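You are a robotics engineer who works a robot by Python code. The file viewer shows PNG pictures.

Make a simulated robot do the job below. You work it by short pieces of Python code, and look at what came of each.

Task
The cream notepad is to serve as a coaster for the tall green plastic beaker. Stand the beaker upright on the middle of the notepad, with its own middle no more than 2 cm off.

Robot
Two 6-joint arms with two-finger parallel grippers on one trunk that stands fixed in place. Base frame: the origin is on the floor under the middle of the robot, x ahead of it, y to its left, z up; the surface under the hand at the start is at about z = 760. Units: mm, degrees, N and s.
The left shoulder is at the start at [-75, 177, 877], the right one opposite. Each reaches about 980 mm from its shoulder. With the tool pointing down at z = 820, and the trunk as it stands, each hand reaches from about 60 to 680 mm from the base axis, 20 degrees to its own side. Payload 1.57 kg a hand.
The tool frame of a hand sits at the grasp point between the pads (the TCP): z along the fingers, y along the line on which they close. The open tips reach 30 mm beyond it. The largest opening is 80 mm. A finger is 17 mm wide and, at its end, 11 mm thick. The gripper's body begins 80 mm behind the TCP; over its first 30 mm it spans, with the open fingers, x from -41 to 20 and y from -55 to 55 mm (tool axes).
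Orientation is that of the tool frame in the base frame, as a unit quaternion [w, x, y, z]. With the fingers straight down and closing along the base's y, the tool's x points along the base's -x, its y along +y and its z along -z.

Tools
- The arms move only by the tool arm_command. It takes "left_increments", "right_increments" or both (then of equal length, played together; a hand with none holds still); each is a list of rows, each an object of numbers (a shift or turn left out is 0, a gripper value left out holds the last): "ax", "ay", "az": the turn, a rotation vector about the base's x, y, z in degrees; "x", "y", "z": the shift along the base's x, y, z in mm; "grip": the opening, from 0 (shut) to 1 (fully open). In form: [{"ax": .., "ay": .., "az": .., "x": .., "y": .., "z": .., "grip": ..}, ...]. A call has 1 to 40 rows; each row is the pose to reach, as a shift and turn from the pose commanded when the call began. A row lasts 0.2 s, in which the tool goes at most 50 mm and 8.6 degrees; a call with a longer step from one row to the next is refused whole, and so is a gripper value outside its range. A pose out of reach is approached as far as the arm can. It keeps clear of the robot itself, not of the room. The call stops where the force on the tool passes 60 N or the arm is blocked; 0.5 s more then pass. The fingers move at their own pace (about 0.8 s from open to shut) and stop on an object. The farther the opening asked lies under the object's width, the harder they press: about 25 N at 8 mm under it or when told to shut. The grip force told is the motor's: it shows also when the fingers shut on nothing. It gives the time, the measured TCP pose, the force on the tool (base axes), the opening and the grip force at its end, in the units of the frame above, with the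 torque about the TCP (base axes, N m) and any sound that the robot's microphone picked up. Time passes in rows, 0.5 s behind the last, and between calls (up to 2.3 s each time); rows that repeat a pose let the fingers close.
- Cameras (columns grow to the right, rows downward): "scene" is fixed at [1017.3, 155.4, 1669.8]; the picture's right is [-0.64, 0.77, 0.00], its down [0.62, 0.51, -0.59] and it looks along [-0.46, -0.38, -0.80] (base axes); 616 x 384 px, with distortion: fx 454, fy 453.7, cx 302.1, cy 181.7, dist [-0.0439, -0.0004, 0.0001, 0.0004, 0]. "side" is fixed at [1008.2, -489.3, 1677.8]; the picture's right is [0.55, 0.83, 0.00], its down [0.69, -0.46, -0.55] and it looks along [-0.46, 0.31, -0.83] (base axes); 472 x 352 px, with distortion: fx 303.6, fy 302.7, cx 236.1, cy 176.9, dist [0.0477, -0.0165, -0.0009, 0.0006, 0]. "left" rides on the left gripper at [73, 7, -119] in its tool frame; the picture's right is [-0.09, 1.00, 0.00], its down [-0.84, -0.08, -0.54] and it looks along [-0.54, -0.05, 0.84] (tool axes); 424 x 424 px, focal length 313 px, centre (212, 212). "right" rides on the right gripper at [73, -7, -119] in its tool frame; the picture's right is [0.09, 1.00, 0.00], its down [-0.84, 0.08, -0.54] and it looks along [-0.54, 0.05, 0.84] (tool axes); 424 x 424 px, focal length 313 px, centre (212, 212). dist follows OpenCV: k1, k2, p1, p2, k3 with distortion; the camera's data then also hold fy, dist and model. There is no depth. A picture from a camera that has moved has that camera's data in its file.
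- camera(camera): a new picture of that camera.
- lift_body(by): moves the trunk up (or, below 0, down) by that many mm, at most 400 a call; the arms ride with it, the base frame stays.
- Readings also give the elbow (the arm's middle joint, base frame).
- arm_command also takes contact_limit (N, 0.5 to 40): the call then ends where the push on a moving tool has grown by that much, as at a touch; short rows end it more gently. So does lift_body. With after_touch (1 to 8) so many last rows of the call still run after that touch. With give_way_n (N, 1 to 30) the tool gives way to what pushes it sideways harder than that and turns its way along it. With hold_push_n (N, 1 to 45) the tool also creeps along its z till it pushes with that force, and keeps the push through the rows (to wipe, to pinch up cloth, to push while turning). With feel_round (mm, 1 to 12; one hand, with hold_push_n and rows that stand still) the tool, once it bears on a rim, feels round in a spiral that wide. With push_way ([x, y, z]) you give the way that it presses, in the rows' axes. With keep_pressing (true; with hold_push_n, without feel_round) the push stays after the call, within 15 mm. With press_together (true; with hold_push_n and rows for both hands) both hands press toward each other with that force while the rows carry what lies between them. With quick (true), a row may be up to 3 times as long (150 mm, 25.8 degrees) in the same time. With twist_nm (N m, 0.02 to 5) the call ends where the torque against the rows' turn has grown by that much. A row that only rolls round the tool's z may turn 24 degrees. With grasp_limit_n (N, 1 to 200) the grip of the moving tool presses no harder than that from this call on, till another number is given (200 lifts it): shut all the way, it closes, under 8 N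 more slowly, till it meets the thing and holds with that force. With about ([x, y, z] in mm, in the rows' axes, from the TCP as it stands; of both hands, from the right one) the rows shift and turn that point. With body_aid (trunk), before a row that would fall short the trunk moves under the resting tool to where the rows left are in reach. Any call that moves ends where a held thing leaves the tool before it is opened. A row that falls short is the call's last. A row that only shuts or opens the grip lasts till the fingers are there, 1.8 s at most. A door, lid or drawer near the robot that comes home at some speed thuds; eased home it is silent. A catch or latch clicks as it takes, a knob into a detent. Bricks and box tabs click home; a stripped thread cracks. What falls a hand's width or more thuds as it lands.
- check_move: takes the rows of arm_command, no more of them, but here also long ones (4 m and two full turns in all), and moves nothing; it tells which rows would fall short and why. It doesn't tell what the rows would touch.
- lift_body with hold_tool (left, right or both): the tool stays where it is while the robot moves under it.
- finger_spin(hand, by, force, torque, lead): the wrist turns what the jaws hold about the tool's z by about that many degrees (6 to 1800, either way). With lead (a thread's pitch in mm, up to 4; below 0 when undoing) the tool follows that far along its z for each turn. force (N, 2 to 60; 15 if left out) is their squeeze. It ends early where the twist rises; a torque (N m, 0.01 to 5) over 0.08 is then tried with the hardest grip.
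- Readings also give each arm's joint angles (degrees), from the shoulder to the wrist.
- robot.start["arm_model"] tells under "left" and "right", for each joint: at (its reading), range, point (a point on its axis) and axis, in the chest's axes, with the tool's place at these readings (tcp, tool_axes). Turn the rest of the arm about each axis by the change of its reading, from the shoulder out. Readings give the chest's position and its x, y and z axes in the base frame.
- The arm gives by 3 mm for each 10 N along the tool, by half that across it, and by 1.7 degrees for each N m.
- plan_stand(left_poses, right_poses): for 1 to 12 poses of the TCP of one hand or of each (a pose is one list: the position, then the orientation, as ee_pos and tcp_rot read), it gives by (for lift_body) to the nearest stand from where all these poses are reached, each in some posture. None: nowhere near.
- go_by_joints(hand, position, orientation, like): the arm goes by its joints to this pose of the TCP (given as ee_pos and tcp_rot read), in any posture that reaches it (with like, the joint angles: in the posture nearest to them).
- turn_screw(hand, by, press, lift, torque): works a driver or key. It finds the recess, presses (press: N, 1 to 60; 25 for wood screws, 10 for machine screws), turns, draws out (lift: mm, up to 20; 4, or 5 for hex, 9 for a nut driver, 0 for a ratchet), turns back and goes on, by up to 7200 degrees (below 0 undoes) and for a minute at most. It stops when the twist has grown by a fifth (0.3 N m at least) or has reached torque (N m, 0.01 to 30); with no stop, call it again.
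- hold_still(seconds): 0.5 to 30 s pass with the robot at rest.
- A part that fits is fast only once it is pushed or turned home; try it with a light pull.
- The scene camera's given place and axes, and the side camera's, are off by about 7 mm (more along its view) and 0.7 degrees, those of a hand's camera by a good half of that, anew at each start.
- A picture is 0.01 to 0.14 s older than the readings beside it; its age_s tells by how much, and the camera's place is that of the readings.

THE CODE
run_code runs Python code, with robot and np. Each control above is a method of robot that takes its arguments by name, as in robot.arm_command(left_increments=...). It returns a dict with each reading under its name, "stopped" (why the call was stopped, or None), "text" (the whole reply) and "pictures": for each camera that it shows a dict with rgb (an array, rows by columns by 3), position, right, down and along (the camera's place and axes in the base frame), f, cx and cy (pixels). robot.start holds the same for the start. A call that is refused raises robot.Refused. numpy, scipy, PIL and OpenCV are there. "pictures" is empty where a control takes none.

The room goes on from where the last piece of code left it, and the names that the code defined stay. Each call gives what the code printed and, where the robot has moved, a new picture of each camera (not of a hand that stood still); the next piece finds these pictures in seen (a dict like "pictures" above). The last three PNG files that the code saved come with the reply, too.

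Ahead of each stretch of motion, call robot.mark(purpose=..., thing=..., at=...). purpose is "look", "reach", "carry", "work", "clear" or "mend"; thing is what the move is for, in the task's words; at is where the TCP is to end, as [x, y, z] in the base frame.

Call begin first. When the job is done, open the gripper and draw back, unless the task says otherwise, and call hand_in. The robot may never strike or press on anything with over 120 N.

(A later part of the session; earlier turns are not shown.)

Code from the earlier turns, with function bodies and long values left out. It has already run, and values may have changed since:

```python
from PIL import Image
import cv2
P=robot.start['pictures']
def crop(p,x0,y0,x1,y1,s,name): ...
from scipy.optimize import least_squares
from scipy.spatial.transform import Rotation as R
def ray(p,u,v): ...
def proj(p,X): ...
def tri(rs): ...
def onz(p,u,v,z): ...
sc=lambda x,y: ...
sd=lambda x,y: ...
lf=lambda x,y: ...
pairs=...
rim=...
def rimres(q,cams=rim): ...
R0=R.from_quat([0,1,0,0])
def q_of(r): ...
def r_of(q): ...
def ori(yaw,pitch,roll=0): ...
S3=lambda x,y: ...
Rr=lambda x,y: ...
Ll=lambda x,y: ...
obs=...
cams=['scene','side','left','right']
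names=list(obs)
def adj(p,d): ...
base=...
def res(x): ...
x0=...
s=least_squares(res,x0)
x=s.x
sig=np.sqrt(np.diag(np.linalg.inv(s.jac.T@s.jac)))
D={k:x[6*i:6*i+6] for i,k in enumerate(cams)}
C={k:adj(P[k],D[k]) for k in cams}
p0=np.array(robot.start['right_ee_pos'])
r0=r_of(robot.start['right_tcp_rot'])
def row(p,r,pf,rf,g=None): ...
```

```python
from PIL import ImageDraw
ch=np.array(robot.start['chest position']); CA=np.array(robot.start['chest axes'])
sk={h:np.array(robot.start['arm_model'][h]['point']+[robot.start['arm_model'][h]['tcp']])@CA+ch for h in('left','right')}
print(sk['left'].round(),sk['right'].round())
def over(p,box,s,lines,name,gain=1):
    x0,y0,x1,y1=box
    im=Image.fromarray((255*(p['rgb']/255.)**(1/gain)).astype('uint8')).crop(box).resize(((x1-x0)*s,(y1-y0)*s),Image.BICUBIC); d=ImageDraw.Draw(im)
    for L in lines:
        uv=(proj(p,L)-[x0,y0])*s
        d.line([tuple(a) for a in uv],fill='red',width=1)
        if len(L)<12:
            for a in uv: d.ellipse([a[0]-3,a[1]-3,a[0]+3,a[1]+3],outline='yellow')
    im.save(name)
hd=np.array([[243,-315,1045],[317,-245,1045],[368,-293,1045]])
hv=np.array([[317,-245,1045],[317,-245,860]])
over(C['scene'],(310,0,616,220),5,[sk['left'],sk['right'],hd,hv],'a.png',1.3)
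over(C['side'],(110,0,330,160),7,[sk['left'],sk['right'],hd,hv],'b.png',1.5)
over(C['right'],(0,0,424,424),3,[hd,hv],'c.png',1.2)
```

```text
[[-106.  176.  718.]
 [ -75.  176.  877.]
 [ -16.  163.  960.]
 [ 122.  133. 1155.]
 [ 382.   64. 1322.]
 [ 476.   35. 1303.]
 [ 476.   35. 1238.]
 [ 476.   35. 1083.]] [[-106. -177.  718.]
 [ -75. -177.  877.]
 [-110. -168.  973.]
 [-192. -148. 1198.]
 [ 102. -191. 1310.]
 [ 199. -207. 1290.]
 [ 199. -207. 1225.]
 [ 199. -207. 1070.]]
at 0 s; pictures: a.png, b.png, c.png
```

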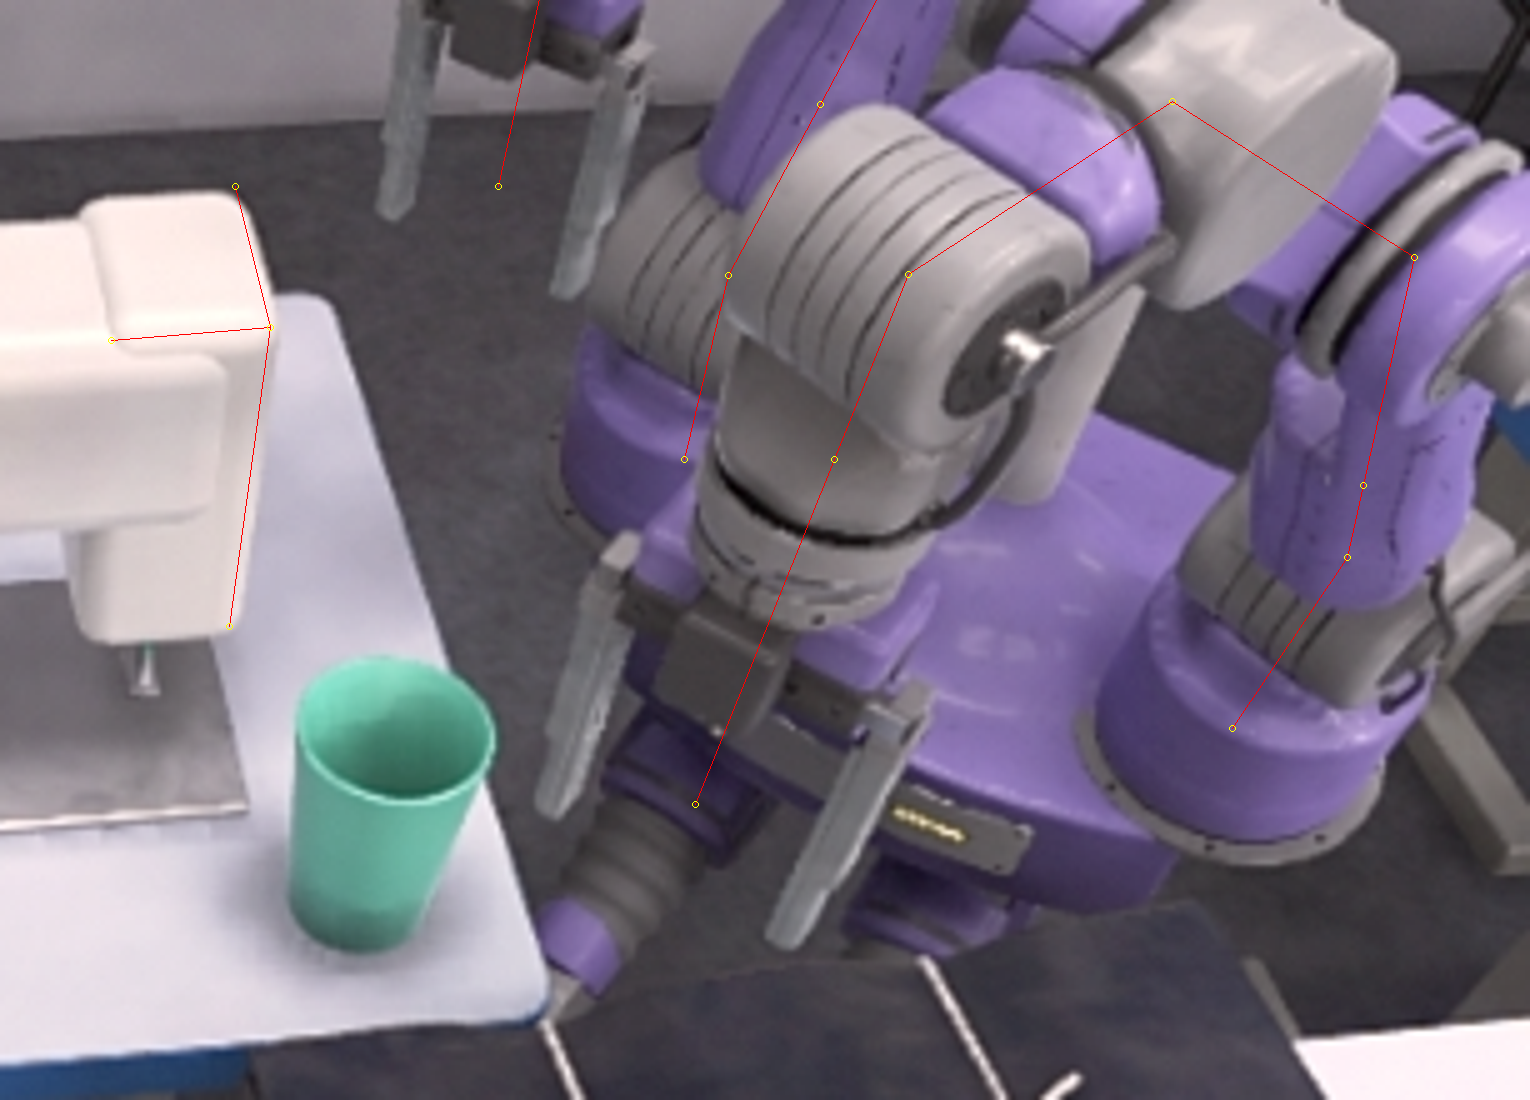

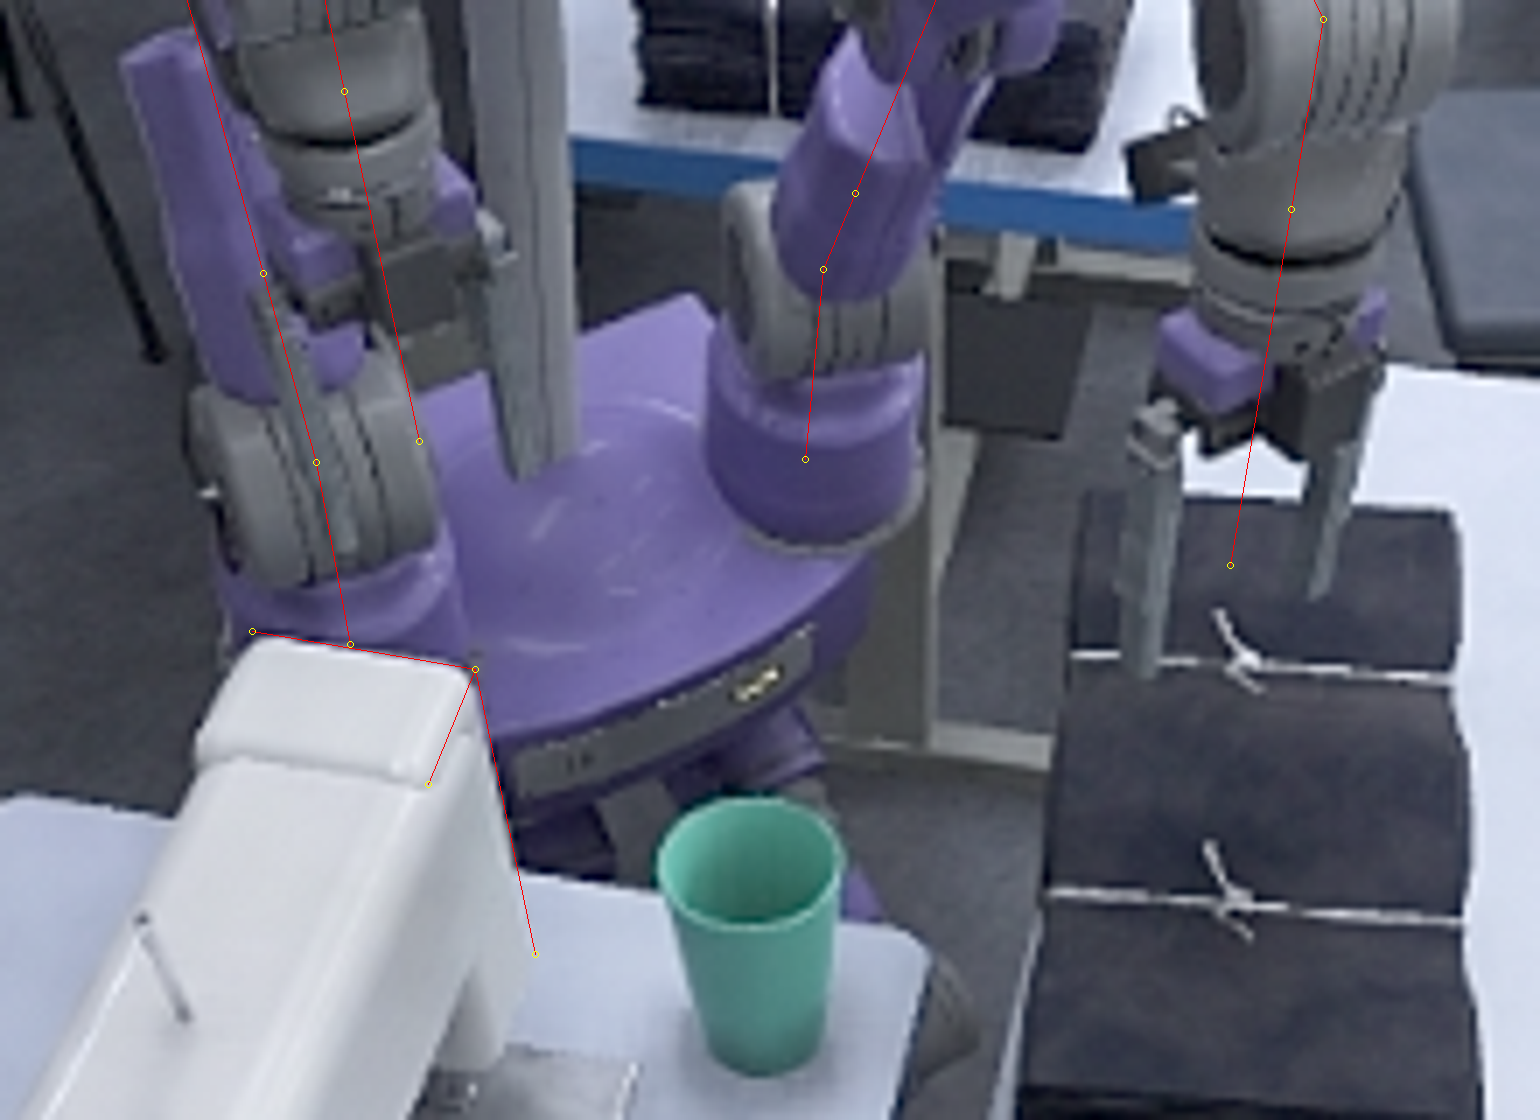

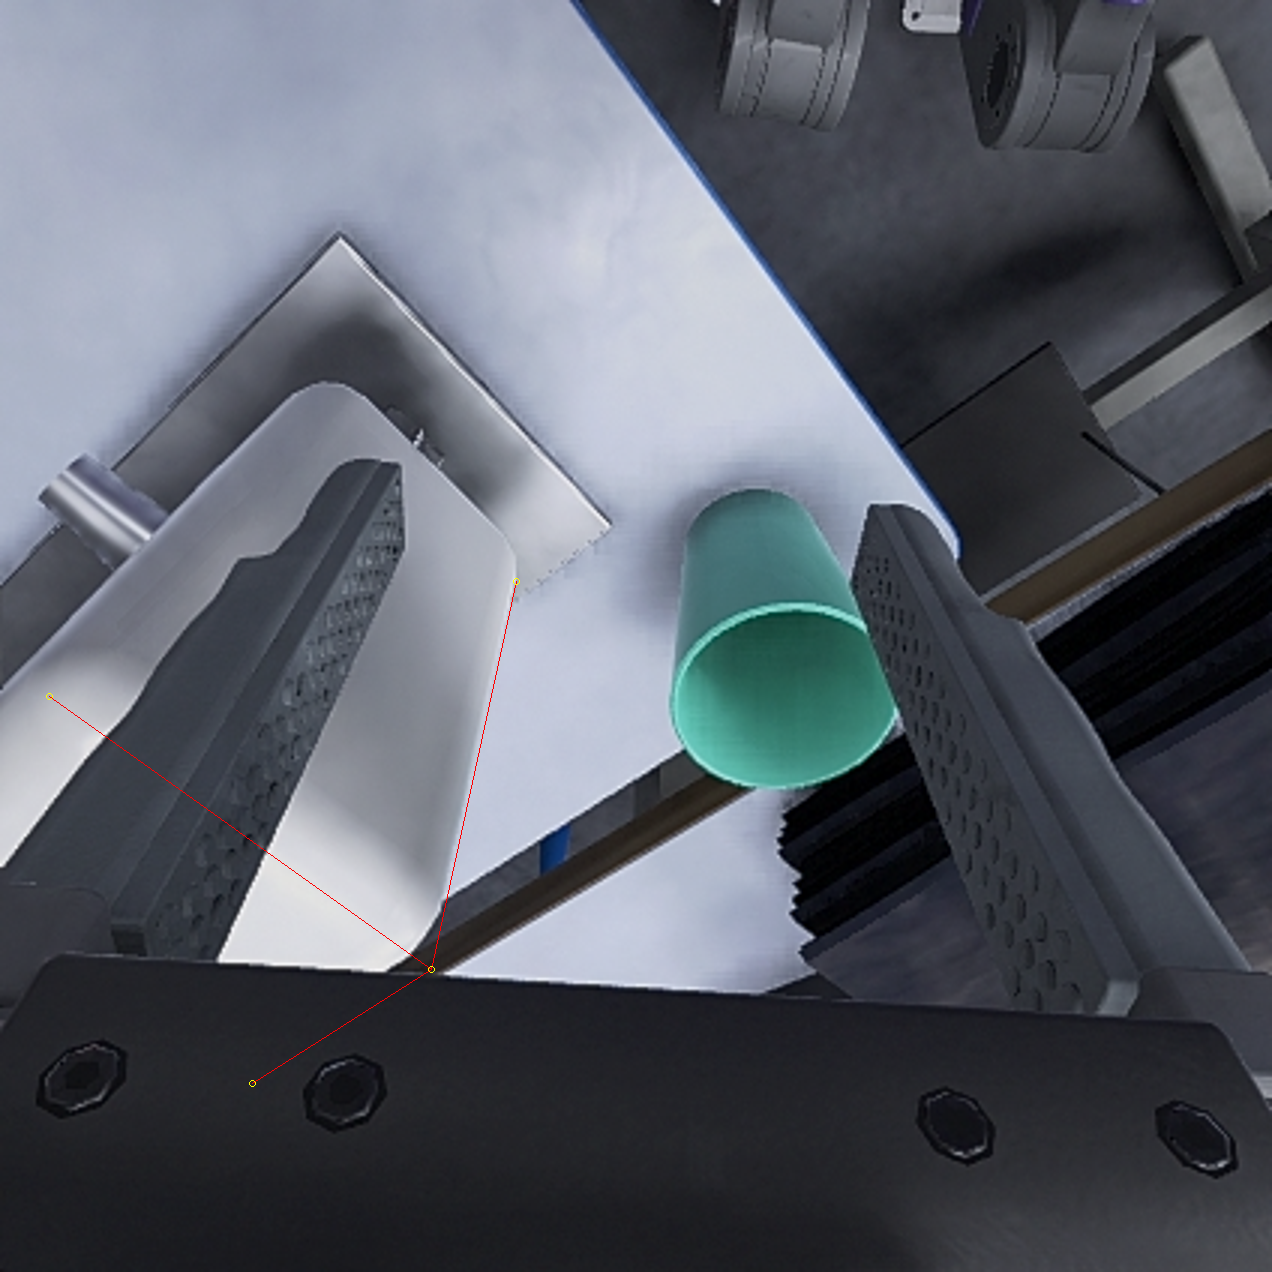

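```python
from scipy.spatial.transform import Slerp
def elbow(p,r,ch=ch,CA=CA):
    W=np.array(p)-220*r.apply([0,0,1]); w=CA@(W-ch)-[30,-176.6,0]
    h=np.hypot(w[0],w[1]); u=np.array([w[0],w[1],0])/h; h-=100; L=np.hypot(h,w[2])
    a=np.arctan2(h,w[2])-np.arccos(np.clip((343.2**2+L*L-316.8**2)/(2*343.2*L),-1,1))
    e=343.2*(np.sin(a)*u+[0,0,np.cos(a)]); j4=np.arctan2(h-343.2*np.sin(a),w[2]-e[2])
    return dict(W=W.round(),E=((e+[30,-176.6,0])@CA+ch).round(),B=((u*h+[30,-176.6,w[2]])@CA+ch).round(),L=round(L),j2=round(np.degrees(a)),j4=round(np.degrees(j4)))
def tcp_for(c,zrim,yaw,s0=-6,rr=42,d0=1):
    return np.array([c[0],c[1],zrim-d0])+R.from_euler('z',yaw,degrees=True).apply([s0,rr,0])
pad=np.mean([x[30+3*j:33+3*j] for j in range(4)],0); print('pad',pad)
for pitch in (52,55,58):
    for yaw in (-10,-15,-20,-25,-30,-35):
        r=ori(yaw,pitch,-5.3); p=tcp_for(pad,pad[2]+132,yaw)
        print(pitch,yaw,elbow(p,r),'| +130:',{k:v for k,v in elbow(p,r,ch+[0,0,130]).items() if k in 'EL'},robot.check_move(right_increments=[row(p,r,p0,r0)])['text'][36:170])
print(elbow(tcp_for((346,-134),888,-20),ori(-20,55,-5.3)))
for z in (800,900,1000):
  for X in (880,890,900,910,920,940,960):
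    t=robot.check_move(right_increments=[row([X,-177,z],ori(0,60),p0,r0)])['text']; print(z,X,t[66:170])
```

```text
pad [ 817.10628955 -252.43452331  776.41199223]
52 -10 {'W': array([ 650., -168., 1042.]), 'E': array([ 238., -173., 1018.]), 'B': array([ 552., -169., 1062.]), 'L': 653, 'j2': 55, 'j4': 71} | +130: {'E': array([ 244., -173., 1135.]), 'L': 629} 
52 -15 {'W': array([ 658., -153., 1042.]), 'E': array([ 255., -166.,  973.]), 'B': array([ 560., -157., 1062.]), 'L': 661, 'j2': 63, 'j4': 63} | +130: {'E': array([ 249., -167., 1121.]), 'L': 637} 
52 -20 {'W': array([ 667., -140., 1042.]), 'E': array([ 255., -161.,  972.]), 'B': array([ 569., -145., 1062.]), 'L': 671, 'j2': 63, 'j4': 63} | +130: {'E': array([ 255., -161., 1100.]), 'L': 647} row 1: the arm is stretched; short by 16.0 mm and 1.0 degrees; the last pose is in reach with the trunk moved by 150.0 mm; with body_a
52 -25 {'W': array([ 678., -127., 1042.]), 'E': array([ 255., -155.,  970.]), 'B': array([ 580., -134., 1062.]), 'L': 681, 'j2': 63, 'j4': 63} | +130: {'E': array([ 264., -155., 1060.]), 'L': 658} row 1: the arm is stretched; short by 32.0 mm and 3.0 degrees; the last pose is in reach with the trunk moved by 100.0 mm; with body_a
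52 -30 {'W': array([ 689., -116., 1042.]), 'E': array([ 255., -151.,  968.]), 'B': array([ 591., -124., 1062.]), 'L': 693, 'j2': 63, 'j4': 63} | +130: {'E': array([ 266., -150., 1035.]), 'L': 670} row 1: the arm is stretched; short by 47.0 mm and 4.0 degrees; the last pose is in reach with the trunk moved by 100.0 mm; with body_a
52 -35 {'W': array([ 701., -105., 1042.]), 'E': array([ 255., -147.,  967.]), 'B': array([ 604., -115., 1062.]), 'L': 706, 'j2': 64, 'j4': 64} | +130: {'E': array([ 266., -145., 1034.]), 'L': 684} row 1: the arm is stretched; short by 65.0 mm and 6.0 degrees; the last pose is in reach with the trunk moved by 150.0 mm; with body_a
55 -10 {'W': array([ 643., -167., 1033.]), 'E': array([ 229., -173., 1037.]), 'B': array([ 545., -169., 1053.]), 'L': 644, 'j2': 51, 'j4': 76} | +130: {'E': array([ 241., -173., 1141.]), 'L': 622} 
55 -15 {'W': array([ 651., -152., 1033.]), 'E': array([ 239., -167., 1017.]), 'B': array([ 553., -156., 1053.]), 'L': 652, 'j2': 55, 'j4': 72} | +130: {'E': array([ 246., -167., 1129.]), 'L': 630} 
55 -20 {'W': array([ 660., -138., 1033.]), 'E': array([ 256., -160.,  968.]), 'B': array([ 563., -144., 1053.]), 'L': 662, 'j2': 63, 'j4': 63} | +130: {'E': array([ 252., -161., 1111.]), 'L': 640} 
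55 -25 {'W': array([ 671., -125., 1033.]), 'E': array([ 256., -154.,  967.]), 'B': array([ 573., -132., 1053.]), 'L': 673, 'j2': 64, 'j4': 64} | +130: {'E': array([ 259., -155., 1084.]), 'L': 651} row 1: the arm is stretched; short by 19.0 mm and 2.0 degrees; the last pose is in reach with the trunk moved by 50.0 mm; with body_ai
55 -30 {'W': array([ 683., -113., 1033.]), 'E': array([ 256., -149.,  965.]), 'B': array([ 585., -122., 1053.]), 'L': 685, 'j2': 64, 'j4': 64} | +130: {'E': array([ 266., -148., 1031.]), 'L': 664} row 1: the arm is stretched; short by 35.0 mm and 3.0 degrees; the last pose is in reach with the trunk moved by 100.0 mm; with body_a
55 -35 {'W': array([ 695., -102., 1033.]), 'E': array([ 256., -145.,  963.]), 'B': array([ 598., -112., 1053.]), 'L': 698, 'j2': 64, 'j4': 64} | +130: {'E': array([ 266., -144., 1030.]), 'L': 677} row 1: the arm is stretched; short by 53.0 mm and 6.0 degrees; the last pose is in reach with the trunk moved by 150.0 mm; with body_a
58 -10 {'W': array([ 637., -167., 1023.]), 'E': array([ 222., -173., 1050.]), 'B': array([ 539., -168., 1043.]), 'L': 635, 'j2': 49, 'j4': 80} | +130: {'E': array([ 239., -173., 1146.]), 'L': 614} 
58 -15 {'W': array([ 645., -152., 1023.]), 'E': array([ 230., -167., 1034.]), 'B': array([ 547., -155., 1043.]), 'L': 644, 'j2': 52, 'j4': 77} | +130: {'E': array([ 244., -166., 1135.]), 'L': 623} 
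58 -20 {'W': array([ 654., -137., 1023.]), 'E': array([ 242., -160., 1008.]), 'B': array([ 556., -143., 1043.]), 'L': 653, 'j2': 56, 'j4': 72} | +130: {'E': array([ 249., -160., 1119.]), 'L': 633} 
58 -25 {'W': array([ 665., -123., 1023.]), 'E': array([ 257., -153.,  963.]), 'B': array([ 567., -131., 1043.]), 'L': 665, 'j2': 64, 'j4': 64} | +130: {'E': array([ 256., -154., 1097.]), 'L': 645} row 1: the arm is stretched; short by 6.0 mm and 1.0 degrees; the last pose is in reach with the trunk moved by 150.0 mm; with body_ai
58 -30 {'W': array([ 677., -110., 1023.]), 'E': array([ 257., -148.,  961.]), 'B': array([ 579., -120., 1043.]), 'L': 677, 'j2': 65, 'j4': 65} | +130: {'E': array([ 264., -148., 1055.]), 'L': 657} row 1: the arm is stretched; short by 24.0 mm and 2.0 degrees; the last pose is in reach with the trunk moved by 100.0 mm; with body_a
58 -35 {'W': array([ 690.,  -99., 1023.]), 'E': array([ 257., -143.,  959.]), 'B': array([ 592., -110., 1043.]), 'L': 691, 'j2': 65, 'j4': 65} | +130: {'E': array([ 266., -142., 1025.]), 'L': 671} row 1: the arm is stretched; short by 41.0 mm and 4.0 degrees; the last pose is in reach with the trunk moved by 100.0 mm; with body_a
{'W': array([ 189.,  -20., 1013.]), 'E': array([ -94., -234., 1215.]), 'B': array([ 108.,  -76., 1029.]), 'L': 258, 'j2': -17, 'j4': 117}
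800 880 hort by 9.0 mm and 1.0 degrees; the last pose is in reach with the trunk moved by 100.0 mm; with body_ai
800 890 hort by 24.0 mm and 2.0 degrees; the last pose is in reach with the trunk moved by 150.0 mm; with body_a
800 900 hort by 37.0 mm and 3.0 degrees; no clear posture reaches the last pose from here; with body_aid the rob
800 910 hort by 52.0 mm and 4.0 degrees; no clear posture reaches the last pose from here; with body_aid the rob
800 920 hort by 66.0 mm and 5.0 degrees; no clear posture reaches the last pose from here; with body_aid the rob
800 940 hort by 95.0 mm and 8.0 degrees; no clear posture reaches the last pose from here; with body_aid the rob
800 960 hort by 123.0 mm and 9.0 degrees; no clear posture reaches the last pose from here; with body_aid the ro
900 880 hort by 34.0 mm and 3.0 degrees; the last pose is in reach with the trunk moved by 100.0 mm; with body_a
900 890 hort by 51.0 mm and 4.0 degrees; the last pose is in reach with the trunk moved by 150.0 mm; with body_a
900 900 hort by 66.0 mm and 5.0 degrees; the last pose is in reach with the trunk moved by 150.0 mm; with body_a
900 910 hort by 81.0 mm and 7.0 degrees; the last pose is in reach with the trunk moved by 150.0 mm; with body_a
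900 920 hort by 97.0 mm and 8.0 degrees; no clear posture reaches the last pose from here; with body_aid the rob
900 940 hort by 126.0 mm and 10.0 degrees; no clear posture reaches the last pose from here; with body_aid the r
900 960 hort by 157.0 mm and 12.0 degrees; no clear posture reaches the last pose from here; with body_aid the r
1000 880 hort by 88.0 mm and 7.0 degrees; the last pose is in reach with the trunk moved by 150.0 mm; with body_a
1000 890 hort by 102.0 mm and 8.0 degrees; the last pose is in reach with the trunk moved by 150.0 mm; with body_
1000 900 hort by 119.0 mm and 10.0 degrees; the last pose is in reach with the trunk moved by 150.0 mm; with body
1000 910 hort by 133.0 mm and 11.0 degrees; the last pose is in reach with the trunk moved by 150.0 mm; with body
1000 920 hort by 149.0 mm and 12.0 degrees; no clear posture reaches the last pose from here; with body_aid the r
1000 940 hort by 179.0 mm and 14.0 degrees; no clear posture reaches the last pose from here; with body_aid the r
1000 960 hort by 209.0 mm and 16.0 degrees; no clear posture reaches the last pose from here; with body_aid the r
at 0 s; pictures: scene, side
```

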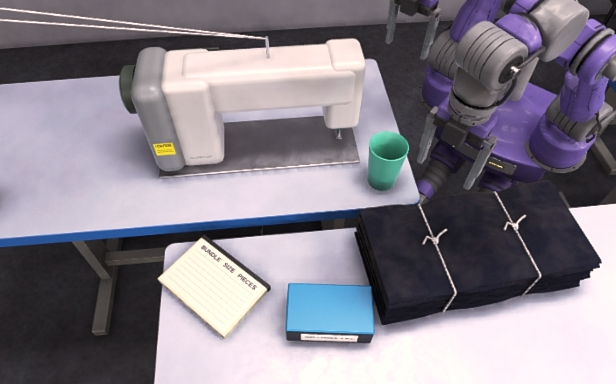

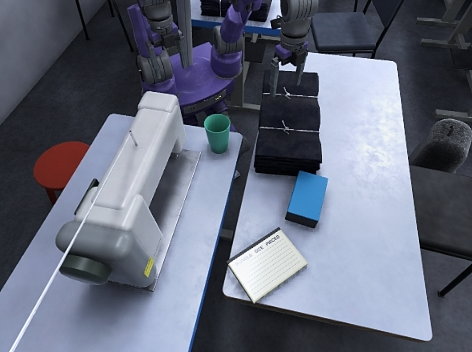

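```python
YAW=-20; rg=ori(YAW,46,-5.3)
pp=tcp_for(pad,pad[2]+132,YAW,d0=2)
for dx,dz in ((0,0),(15,0),(25,0),(35,0),(25,50),(25,-15)):
    print(dx,dz,robot.check_move(right_increments=[row(pp+[dx,0,dz],rg,p0,r0)])['text'][66:170])
def ease(t): return t*t*(3-2*t)
def bez(pts,t):
    pts=[np.array(p,float) for p in pts]
    while len(pts)>1: pts=[a*(1-t)+b*t for a,b in zip(pts,pts[1:])]
    return pts[0]
def path(pts,ra,rb,n,g0=None,g1=None):
    sl=Slerp([0,1],R.concatenate([ra,rb])); rows=[]
    for i in range(1,n+1):
        t=ease(i/n); rows.append(row(bez(pts,t),sl(t),np.array(pts[0]),ra,None if g0 is None else g0+(g1-g0)*t))
    return rows
pg=tcp_for((346.1,-133.9),888.6,YAW,d0=2)
pre=pg+R.from_euler('z',YAW,degrees=True).apply([-25,4,60])
rows=path([p0,[245,-80,1045],pre],r0,rg,11,1,.45)
print(pg,pre,robot.check_move(right_increments=rows+[row(pg,rg,p0,r0)])['text'])
for w in rows:
    p=p0+[w['x'],w['y'],w['z']]; r=R.from_rotvec([w['ax'],w['ay'],w['az']],degrees=True)*r0
    print(p.round(),elbow(p,r))
```

```text
0 0 hort by 46.0 mm and 3.0 degrees; the last pose is in reach with the trunk moved by 100.0 mm; with body_a
15 0 hort by 68.0 mm and 5.0 degrees; the last pose is in reach with the trunk moved by 150.0 mm; with body_a
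25 0 hort by 83.0 mm and 7.0 degrees; the last pose is in reach with the trunk moved by 150.0 mm; with body_a
35 0 hort by 97.0 mm and 7.0 degrees; the last pose is in reach with the trunk moved by 150.0 mm; with body_a
25 50 hort by 111.0 mm and 8.0 degrees; the last pose is in reach with the trunk moved by 150.0 mm; with body_
25 -15 hort by 75.0 mm and 6.0 degrees; the last pose is in reach with the trunk moved by 150.0 mm; with body_a
[354.82669029 -92.38078907 886.6       ] [332.70245535 -80.071515   946.6       ] every row is in reach
[ 201. -200. 1069.] {'W': array([ 197., -199., 1289.]), 'E': array([-195., -155., 1198.]), 'B': array([ 100., -187., 1309.]), 'L': 466, 'j2': -32, 'j4': 58}
[ 207. -185. 1066.] {'W': array([ 193., -181., 1285.]), 'E': array([-203., -173., 1195.]), 'B': array([  95., -179., 1305.]), 'L': 460, 'j2': -33, 'j4': 59}
[ 217. -164. 1059.] {'W': array([ 186., -155., 1276.]), 'E': array([-208., -201., 1192.]), 'B': array([  89., -167., 1296.]), 'L': 450, 'j2': -34, 'j4': 60}
[ 230. -142. 1049.] {'W': array([ 180., -125., 1262.]), 'E': array([-206., -233., 1189.]), 'B': array([  86., -153., 1281.]), 'L': 435, 'j2': -35, 'j4': 62}
[ 247. -121. 1035.] {'W': array([ 176.,  -95., 1242.]), 'E': array([-196., -261., 1187.]), 'B': array([  87., -138., 1259.]), 'L': 417, 'j2': -35, 'j4': 67}
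[ 265. -104. 1018.] {'W': array([ 174.,  -69., 1215.]), 'E': array([-182., -278., 1187.]), 'B': array([  90., -121., 1232.]), 'L': 395, 'j2': -34, 'j4': 72}
[284. -91. 999.] {'W': array([ 175.,  -47., 1185.]), 'E': array([-167., -283., 1190.]), 'B': array([  94., -104., 1201.]), 'L': 373, 'j2': -33, 'j4': 79}
[302. -84. 980.] {'W': array([ 178.,  -31., 1154.]), 'E': array([-152., -281., 1195.]), 'B': array([ 100.,  -91., 1169.]), 'L': 351, 'j2': -30, 'j4': 86}
[318. -81. 963.] {'W': array([ 183.,  -20., 1126.]), 'E': array([-140., -274., 1200.]), 'B': array([ 105.,  -81., 1142.]), 'L': 334, 'j2': -28, 'j4': 92}
[329. -80. 951.] {'W': array([ 187.,  -15., 1106.]), 'E': array([-130., -267., 1204.]), 'B': array([ 109.,  -75., 1122.]), 'L': 323, 'j2': -26, 'j4': 96}
[333. -80. 947.] {'W': array([ 189.,  -13., 1099.]), 'E': array([-126., -264., 1205.]), 'B': array([ 111.,  -73., 1114.]), 'L': 319, 'j2': -25, 'j4': 98}
at 0 s; pictures: scene, side
```

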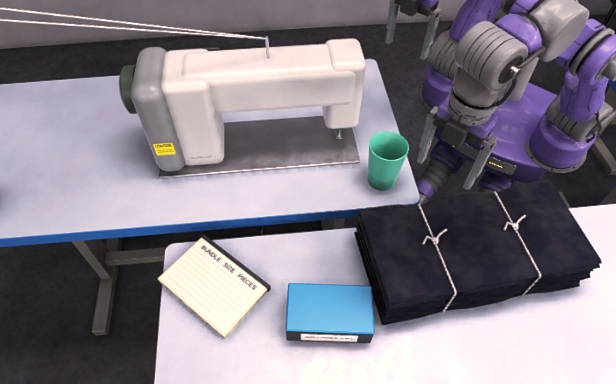

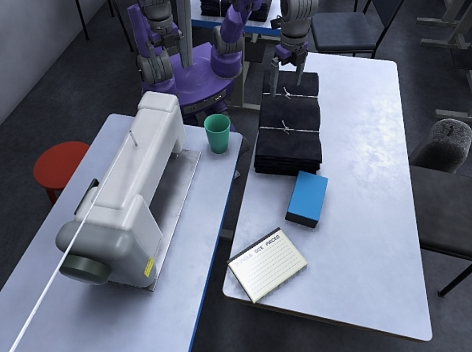

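```python
robot.mark(purpose="reach",thing="tall green plastic beaker",at=[float(v) for v in pg])
out=robot.arm_command(right_increments=rows); print(out['text'])
```

```text
time: 2.6
left_ee_pos: [476.9, 33.8, 1082.4]
left_tcp_rot: [0.0, 0.0, 1.0, -0.001]
left_contact_force: [-0.2, 0.3, -0.9]
left_wrist_torque: [-0.01, 0.0, -0.01]
left_width: 79.9
left_grip_force: 0.1
left_joint angles: [-17.2, 25.1, 0.0, 47.4, -3.4, 79.2, 17.5]
left_elbow: [122.0, 134.8, 1155.0]
right_ee_pos: [332.5, -78.5, 946.3]
right_tcp_rot: [0.377, 0.14, 0.909, -0.111]
right_contact_force: [-0.3, 0.1, 0.0]
right_wrist_torque: [0.01, -0.01, 0.0]
right_width: 37.0
right_grip_force: 0.1
right_joint angles: [-37.5, -24.8, 0.0, 97.9, -52.5, 64.5, 69.9]
right_elbow: [-123.0, -266.4, 1204.5]
right joints allow a turn about the tool's z of: [100.0, -240.0]
trunk travel left (down, up): [-158.0, 170.0]
chest position: [-104.3, -0.2, 882.9]
chest axes: [[0.9808, 0.0, -0.1952], [0.0, 1.0, 0.0], [0.1952, 0.0, 0.9808]]
at 3 s; pictures: scene, right, side
```

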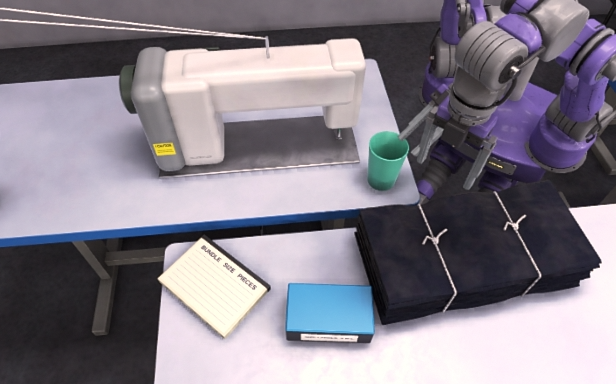

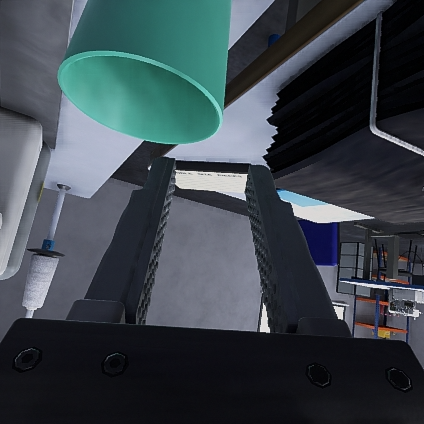

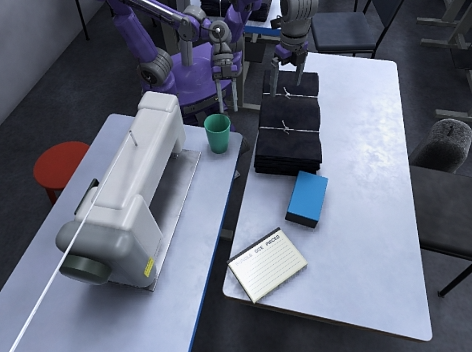

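```python
P1=dict(seen)
def circ(c,z,r,n=60):
    a=np.linspace(0,2*np.pi,n); return np.stack([c[0]+r*np.cos(a),c[1]+r*np.sin(a),np.full(n,z)],1)
p1=np.array(out['right_ee_pos']); r1=r_of(out['right_tcp_rot'])
def fing(p,r,w):
    return [p+r.apply([[8.5,s*w/2,-60],[8.5,s*w/2,30],[-8.5,s*w/2,30],[-8.5,s*w/2,-60]]) for s in(1,-1)]
over(P1['right'],(40,20,300,220),5,[circ((346.1,-133.9),888.6,46.2)]+fing(p1,r1,37),'a.png',1.3)
over(adj(P1['side'],D['side']),(110,0,330,160),7,[circ((346.1,-133.9),888.6,46.2)]+fing(p1,r1,37),'b.png',1.5)
over(P['right'],(80,120,340,260),5,fing(p0,r0,80),'c.png',1.3)
```

```text
at 3 s; pictures: a.png, b.png, c.png
```

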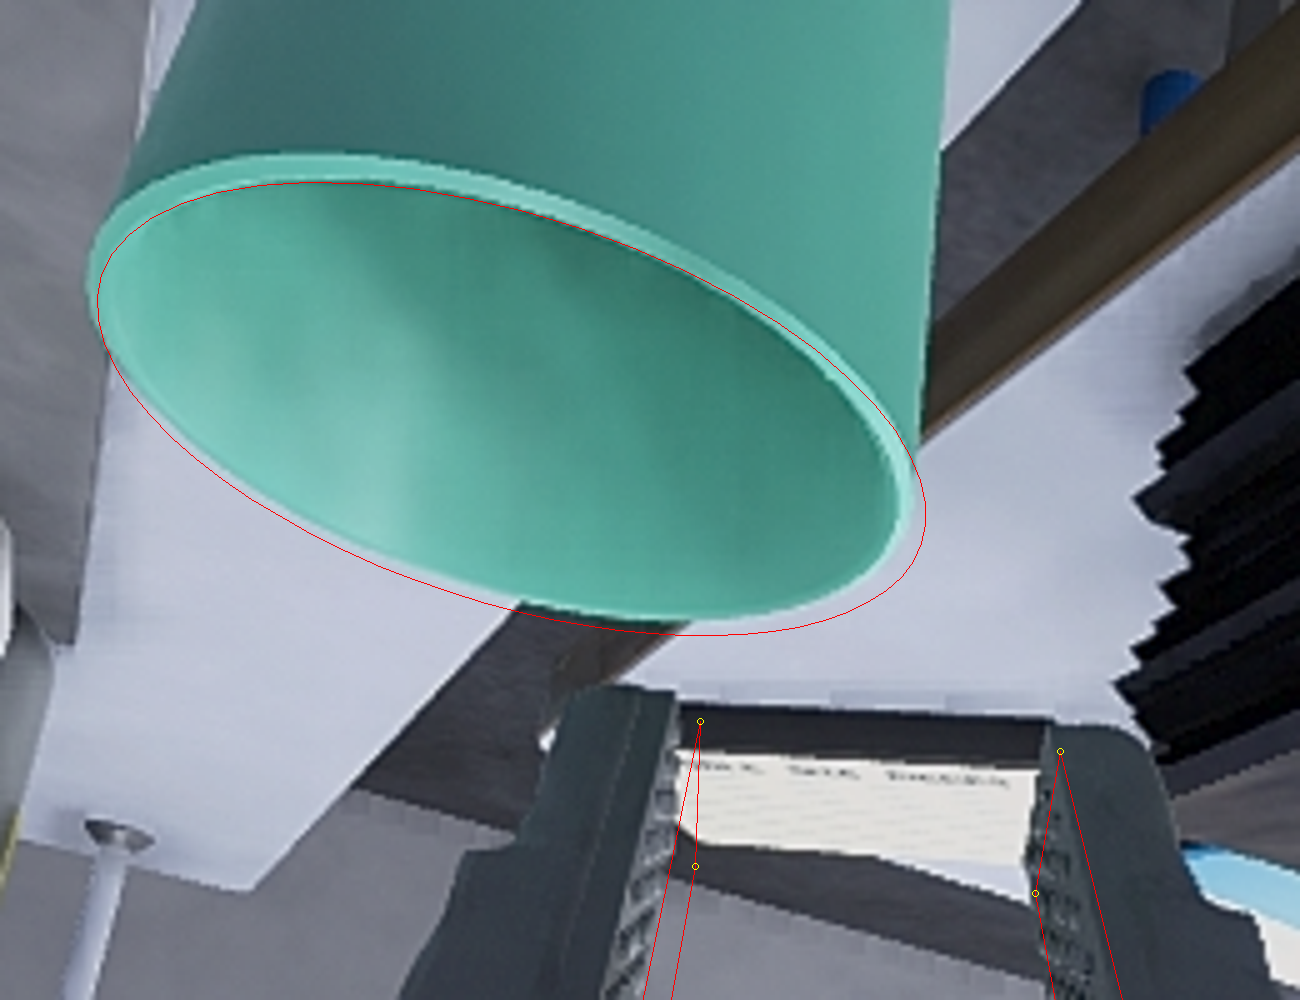

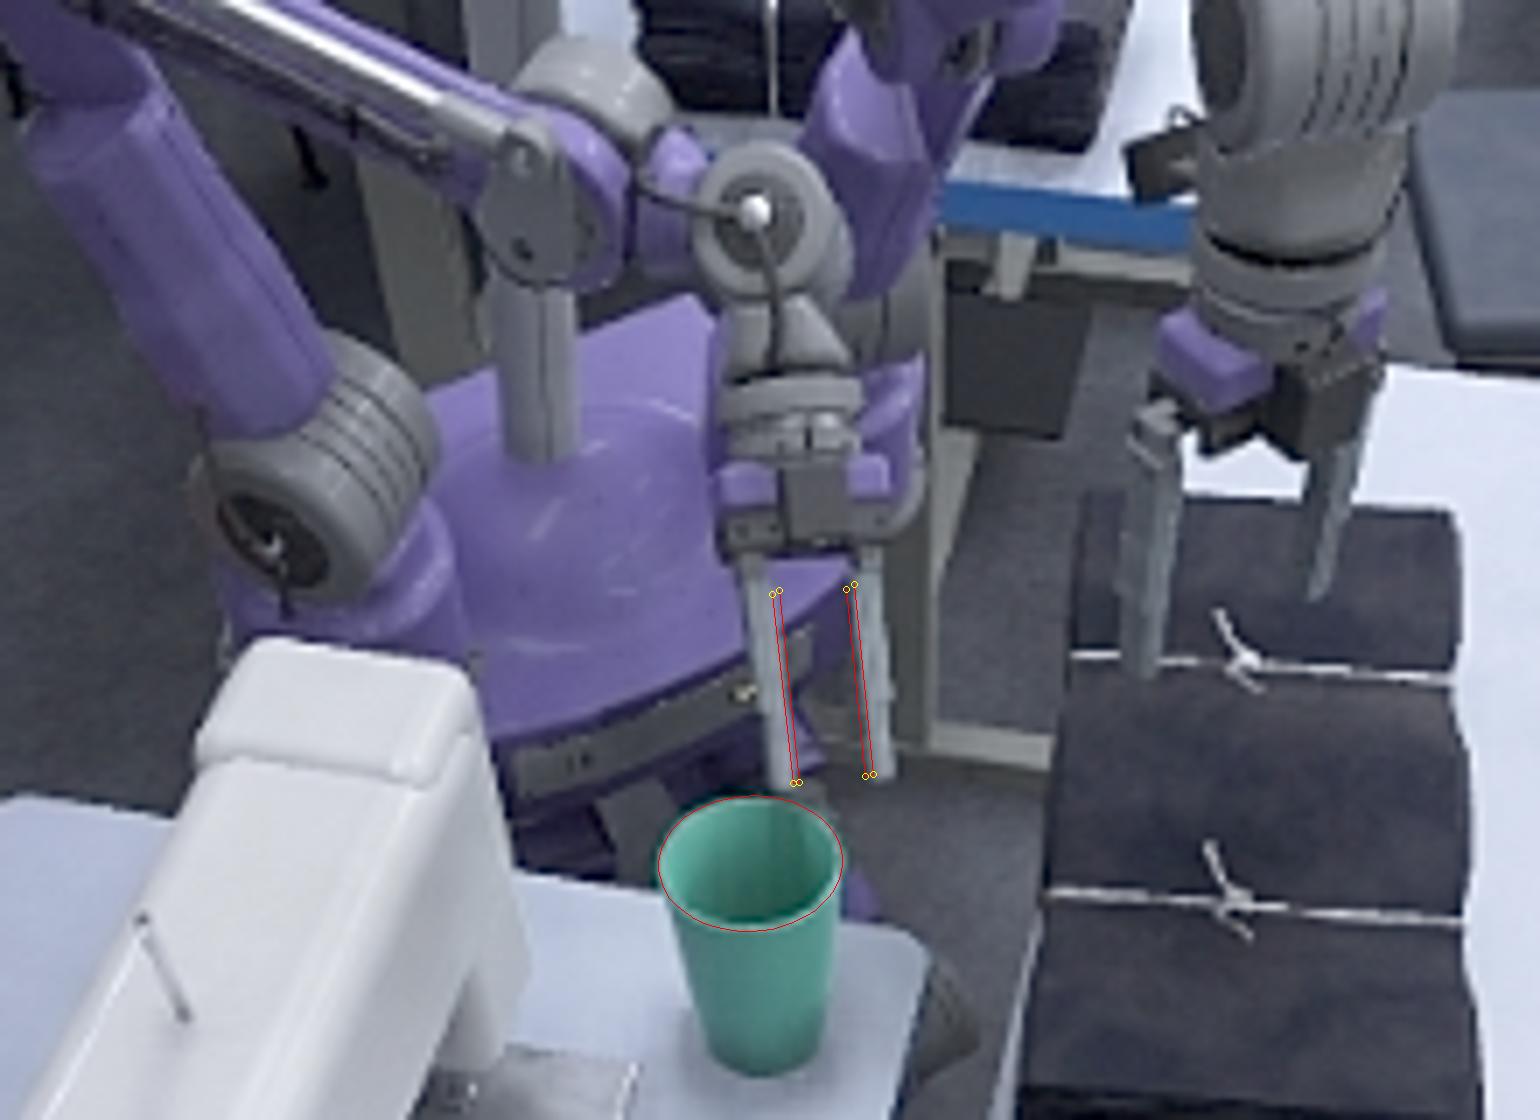

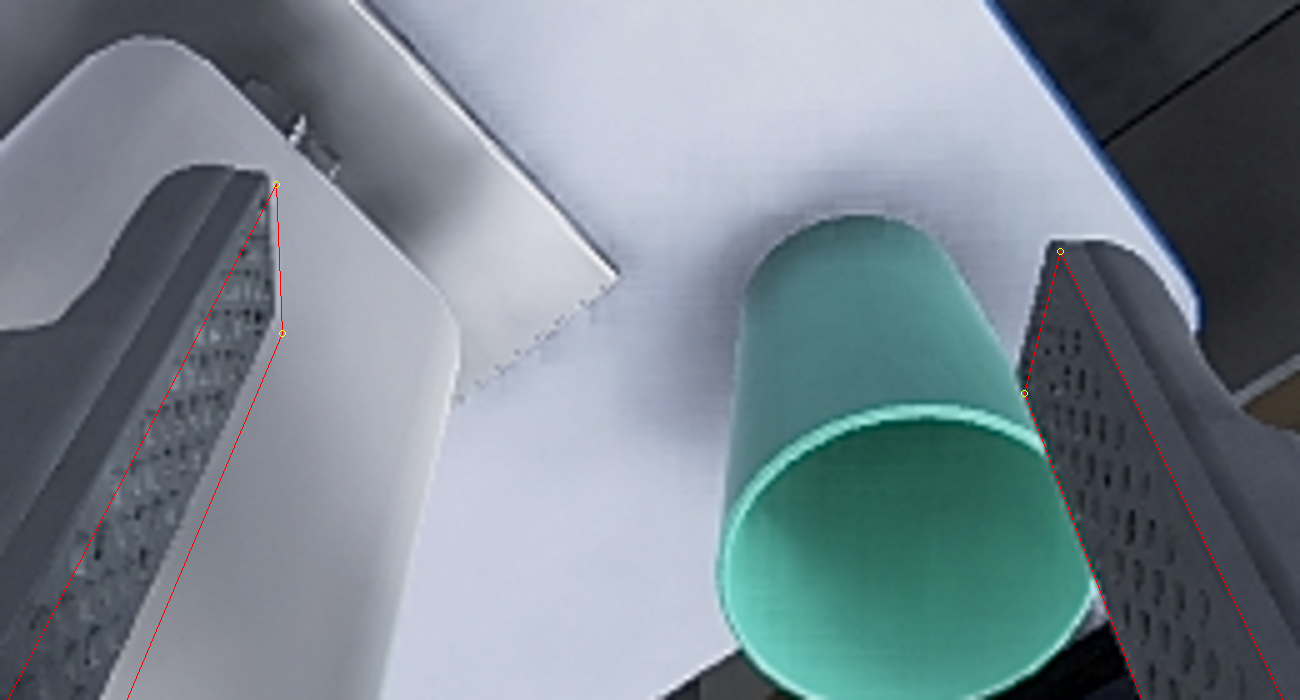

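```python
o=robot.camera(camera='right'); print(o['text']); print({k:v for k,v in o['pictures']['right'].items() if k!='rgb'}); print({k:v for k,v in P1['right'].items() if k!='rgb'})
def camR(p): return R.from_matrix(np.stack([p['right'],p['down'],p['along']],1))
Rtc=r0.inv()*camR(P['right']); ttc=r0.inv().apply(P['right']['position']-p0)
def toolpose(p):
    r=camR(p)*Rtc.inv(); return p['position']-r.apply(ttc),r
print(toolpose(P1['right'])[0],p1,(toolpose(P1['right'])[1]*rg.inv()).as_rotvec(degrees=True))
def adjh(p,d):
    r=camR(p); return adj(p,np.r_[r.apply(d[:3]),r.apply(d[3:])])
rim1=[(40+a/5,20+b/5) for a,b in [(87,285),(105,228),(165,180),(250,157),(330,152),(430,162),(550,195),(680,253),(790,322),(870,400),(905,455),(914,505),(890,562),(820,603),(700,621),(560,610),(400,566),(260,497),(150,405),(105,340)]]
tips=[((8.5,-40,30),(268,173)),((-8.5,-40,30),(276,318)),((8.5,40,30),(1049,241)),((-8.5,40,30),(1018,380))]
def res2(y):
    x=y[:-6]; d=y[-6:]
    xx=x.copy(); r=camR(P['right']); xx[18:21]=r.apply(d[:3]); xx[21:24]=r.apply(d[3:])
    out=list(res(xx))+list(x[18:24]); b=x[24:30]; c=adjh(P1['right'],d)
    for u,v in rim1:
        X=onz(c,u,v,b[2]); out.append((np.hypot(*(X[:2]-b[:2]))-b[3])/.7)
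    c0=adjh(P['right'],d)
    for t,(a,b_) in tips: out+=list((proj(c0,p0+r0.apply(t))[0]-(80+a/5,120+b_/5))/1.5)
    return np.array(out)
s2=least_squares(res2,np.r_[x,np.zeros(6)]); y=s2.x; sg=np.sqrt(np.diag(np.linalg.inv(s2.jac.T@s2.jac)))
print(np.std(s2.fun),y[24:30].round(1),sg[24:30].round(1),y[-6:].round(2)); print(y[30:42].reshape(4,3).round(1),y[30:42].reshape(4,3).mean(0))
```

```text
taken
{'position': array([202. , -37.4, 973.7]), 'right': array([ 0.2759,  0.9477, -0.1604]), 'down': array([0.2368, 0.0948, 0.9669]), 'along': array([ 0.9316, -0.3048, -0.1982]), 'f': 312.8, 'cx': 212.0, 'cy': 212.0, 'age_s': 0.028}
{'position': array([202. , -37.4, 973.7]), 'right': array([ 0.2759,  0.9477, -0.1604]), 'down': array([0.2368, 0.0948, 0.9669]), 'along': array([ 0.9316, -0.3048, -0.1982]), 'f': 312.8, 'cx': 212.0, 'cy': 212.0, 'age_s': 0.028}
[330.69008843 -79.12466887 945.12495585] [332.5 -78.5 946.3] [-0.10710462  0.05303783  0.07675129]
0.7549989336852067 [ 344.4 -133.7  888.6   46.   756.8   34.3] [0.7 0.5 0.6 0.2 2.1 0.9] [ 1.44  2.18 -0.08  0.26 -0.21  0.01]
[[ 747.  -354.1  776.9]
 [ 744.  -152.1  775.5]
 [ 883.5 -152.   775.2]
 [ 887.5 -350.8  778.4]] [ 815.49664063 -252.25755068  776.52029854]
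at 3 s; pictures: none, as the robot has not moved
```

```python
dh=y[-6:]; bk=y[24:30]; D2={k:y[6*i:6*i+6] for i,k in enumerate(cams[:3])}
mv=tcp_for(bk[:2],bk[2],YAW,d0=2.5,rr=42.3)-toolpose(P1['right'])[0]
rows=path([np.zeros(3),mv*[.8,.9,.45],mv],rg,rg,6)
rows.append(dict(rows[-1],grip=0.0))
robot.mark(purpose="reach",thing="tall green plastic beaker",at=[float(v) for v in pre+mv])
out=robot.arm_command(right_increments=rows,grasp_limit_n=22); print(out['text'])
```

```text
time: 5.5
left_ee_pos: [476.9, 33.9, 1082.4]
left_tcp_rot: [0.0, 0.0, 1.0, -0.001]
left_contact_force: [-0.9, 0.1, -0.1]
left_wrist_torque: [0.01, -0.04, 0.01]
left_width: 79.9
left_grip_force: 0.0
left_joint angles: [-17.2, 25.1, 0.0, 47.4, -3.4, 79.2, 17.5]
left_elbow: [122.7, 135.2, 1153.7]
right_ee_pos: [355.1, -95.4, 886.4]
right_tcp_rot: [0.378, 0.139, 0.909, -0.11]
right_contact_force: [0.5, -0.9, -0.9]
right_wrist_torque: [0.01, -0.04, -0.04]
right_width: 8.3
right_grip_force: 21.3
right_joint angles: [-31.0, -18.1, 0.0, 110.6, -50.3, 59.4, 65.3]
right_elbow: [-102.5, -231.6, 1212.4]
right joints allow a turn about the tool's z of: [100.0, -230.0]
trunk travel left (down, up): [-158.0, 170.0]
chest position: [-104.2, -0.2, 882.9]
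chest axes: [[0.9807, 0.0, -0.1953], [0.0, 1.0, 0.0], [0.1953, 0.0, 0.9807]]
at 6 s; pictures: scene, right, side
```

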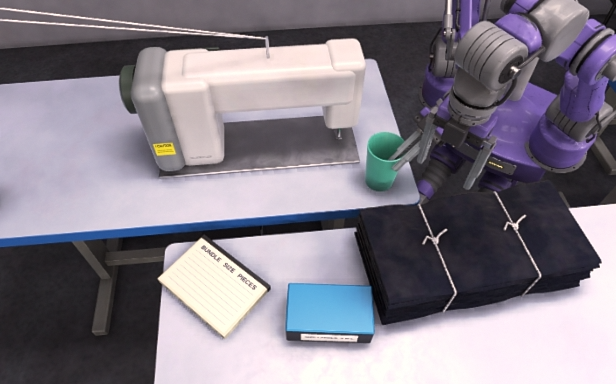

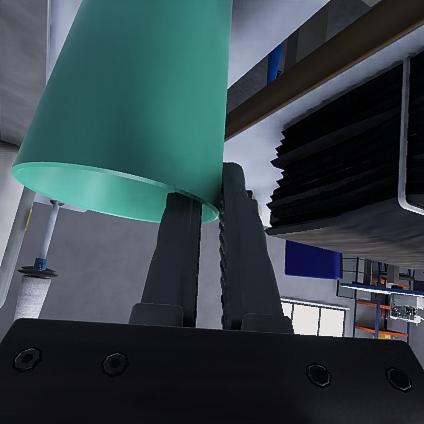

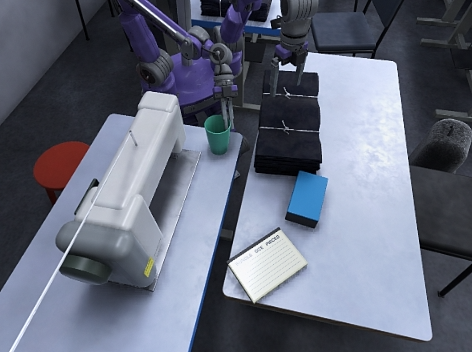

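```python
P2=dict(seen); og=out
robot.mark(purpose="carry",thing="tall green plastic beaker",at=[355,-94,1036])
out=robot.lift_body(by=150); print(out['text'])
```

```text
time: 7.9
left_ee_pos: [473.4, 34.5, 1233.4]
left_tcp_rot: [0.0, 0.0, 1.0, -0.001]
left_contact_force: [0.5, -0.8, 0.5]
left_wrist_torque: [0.03, -0.05, 0.0]
left_width: 79.9
left_grip_force: 0.0
left_joint angles: [-16.9, 18.0, 0.0, 62.2, -1.7, 84.4, 17.0]
left_elbow: [97.8, 145.7, 1342.2]
right_ee_pos: [351.3, -94.6, 1036.2]
right_tcp_rot: [0.377, 0.14, 0.909, -0.109]
right_contact_force: [0.4, 1.1, -0.1]
right_wrist_torque: [0.03, -0.02, 0.01]
right_width: 8.3
right_grip_force: 20.8
right_joint angles: [-33.5, -18.9, 0.0, 116.3, -46.4, 64.3, 63.3]
right_elbow: [-93.5, -240.2, 1359.4]
trunk travel left (down, up): [-308.0, 20.0]
chest position: [-66.8, 0.4, 1031.1]
chest axes: [[0.9948, 0.0, -0.1019], [0.0, 1.0, 0.0], [0.1019, 0.0, 0.9948]]
at 8 s; pictures: scene, right, left, side
```

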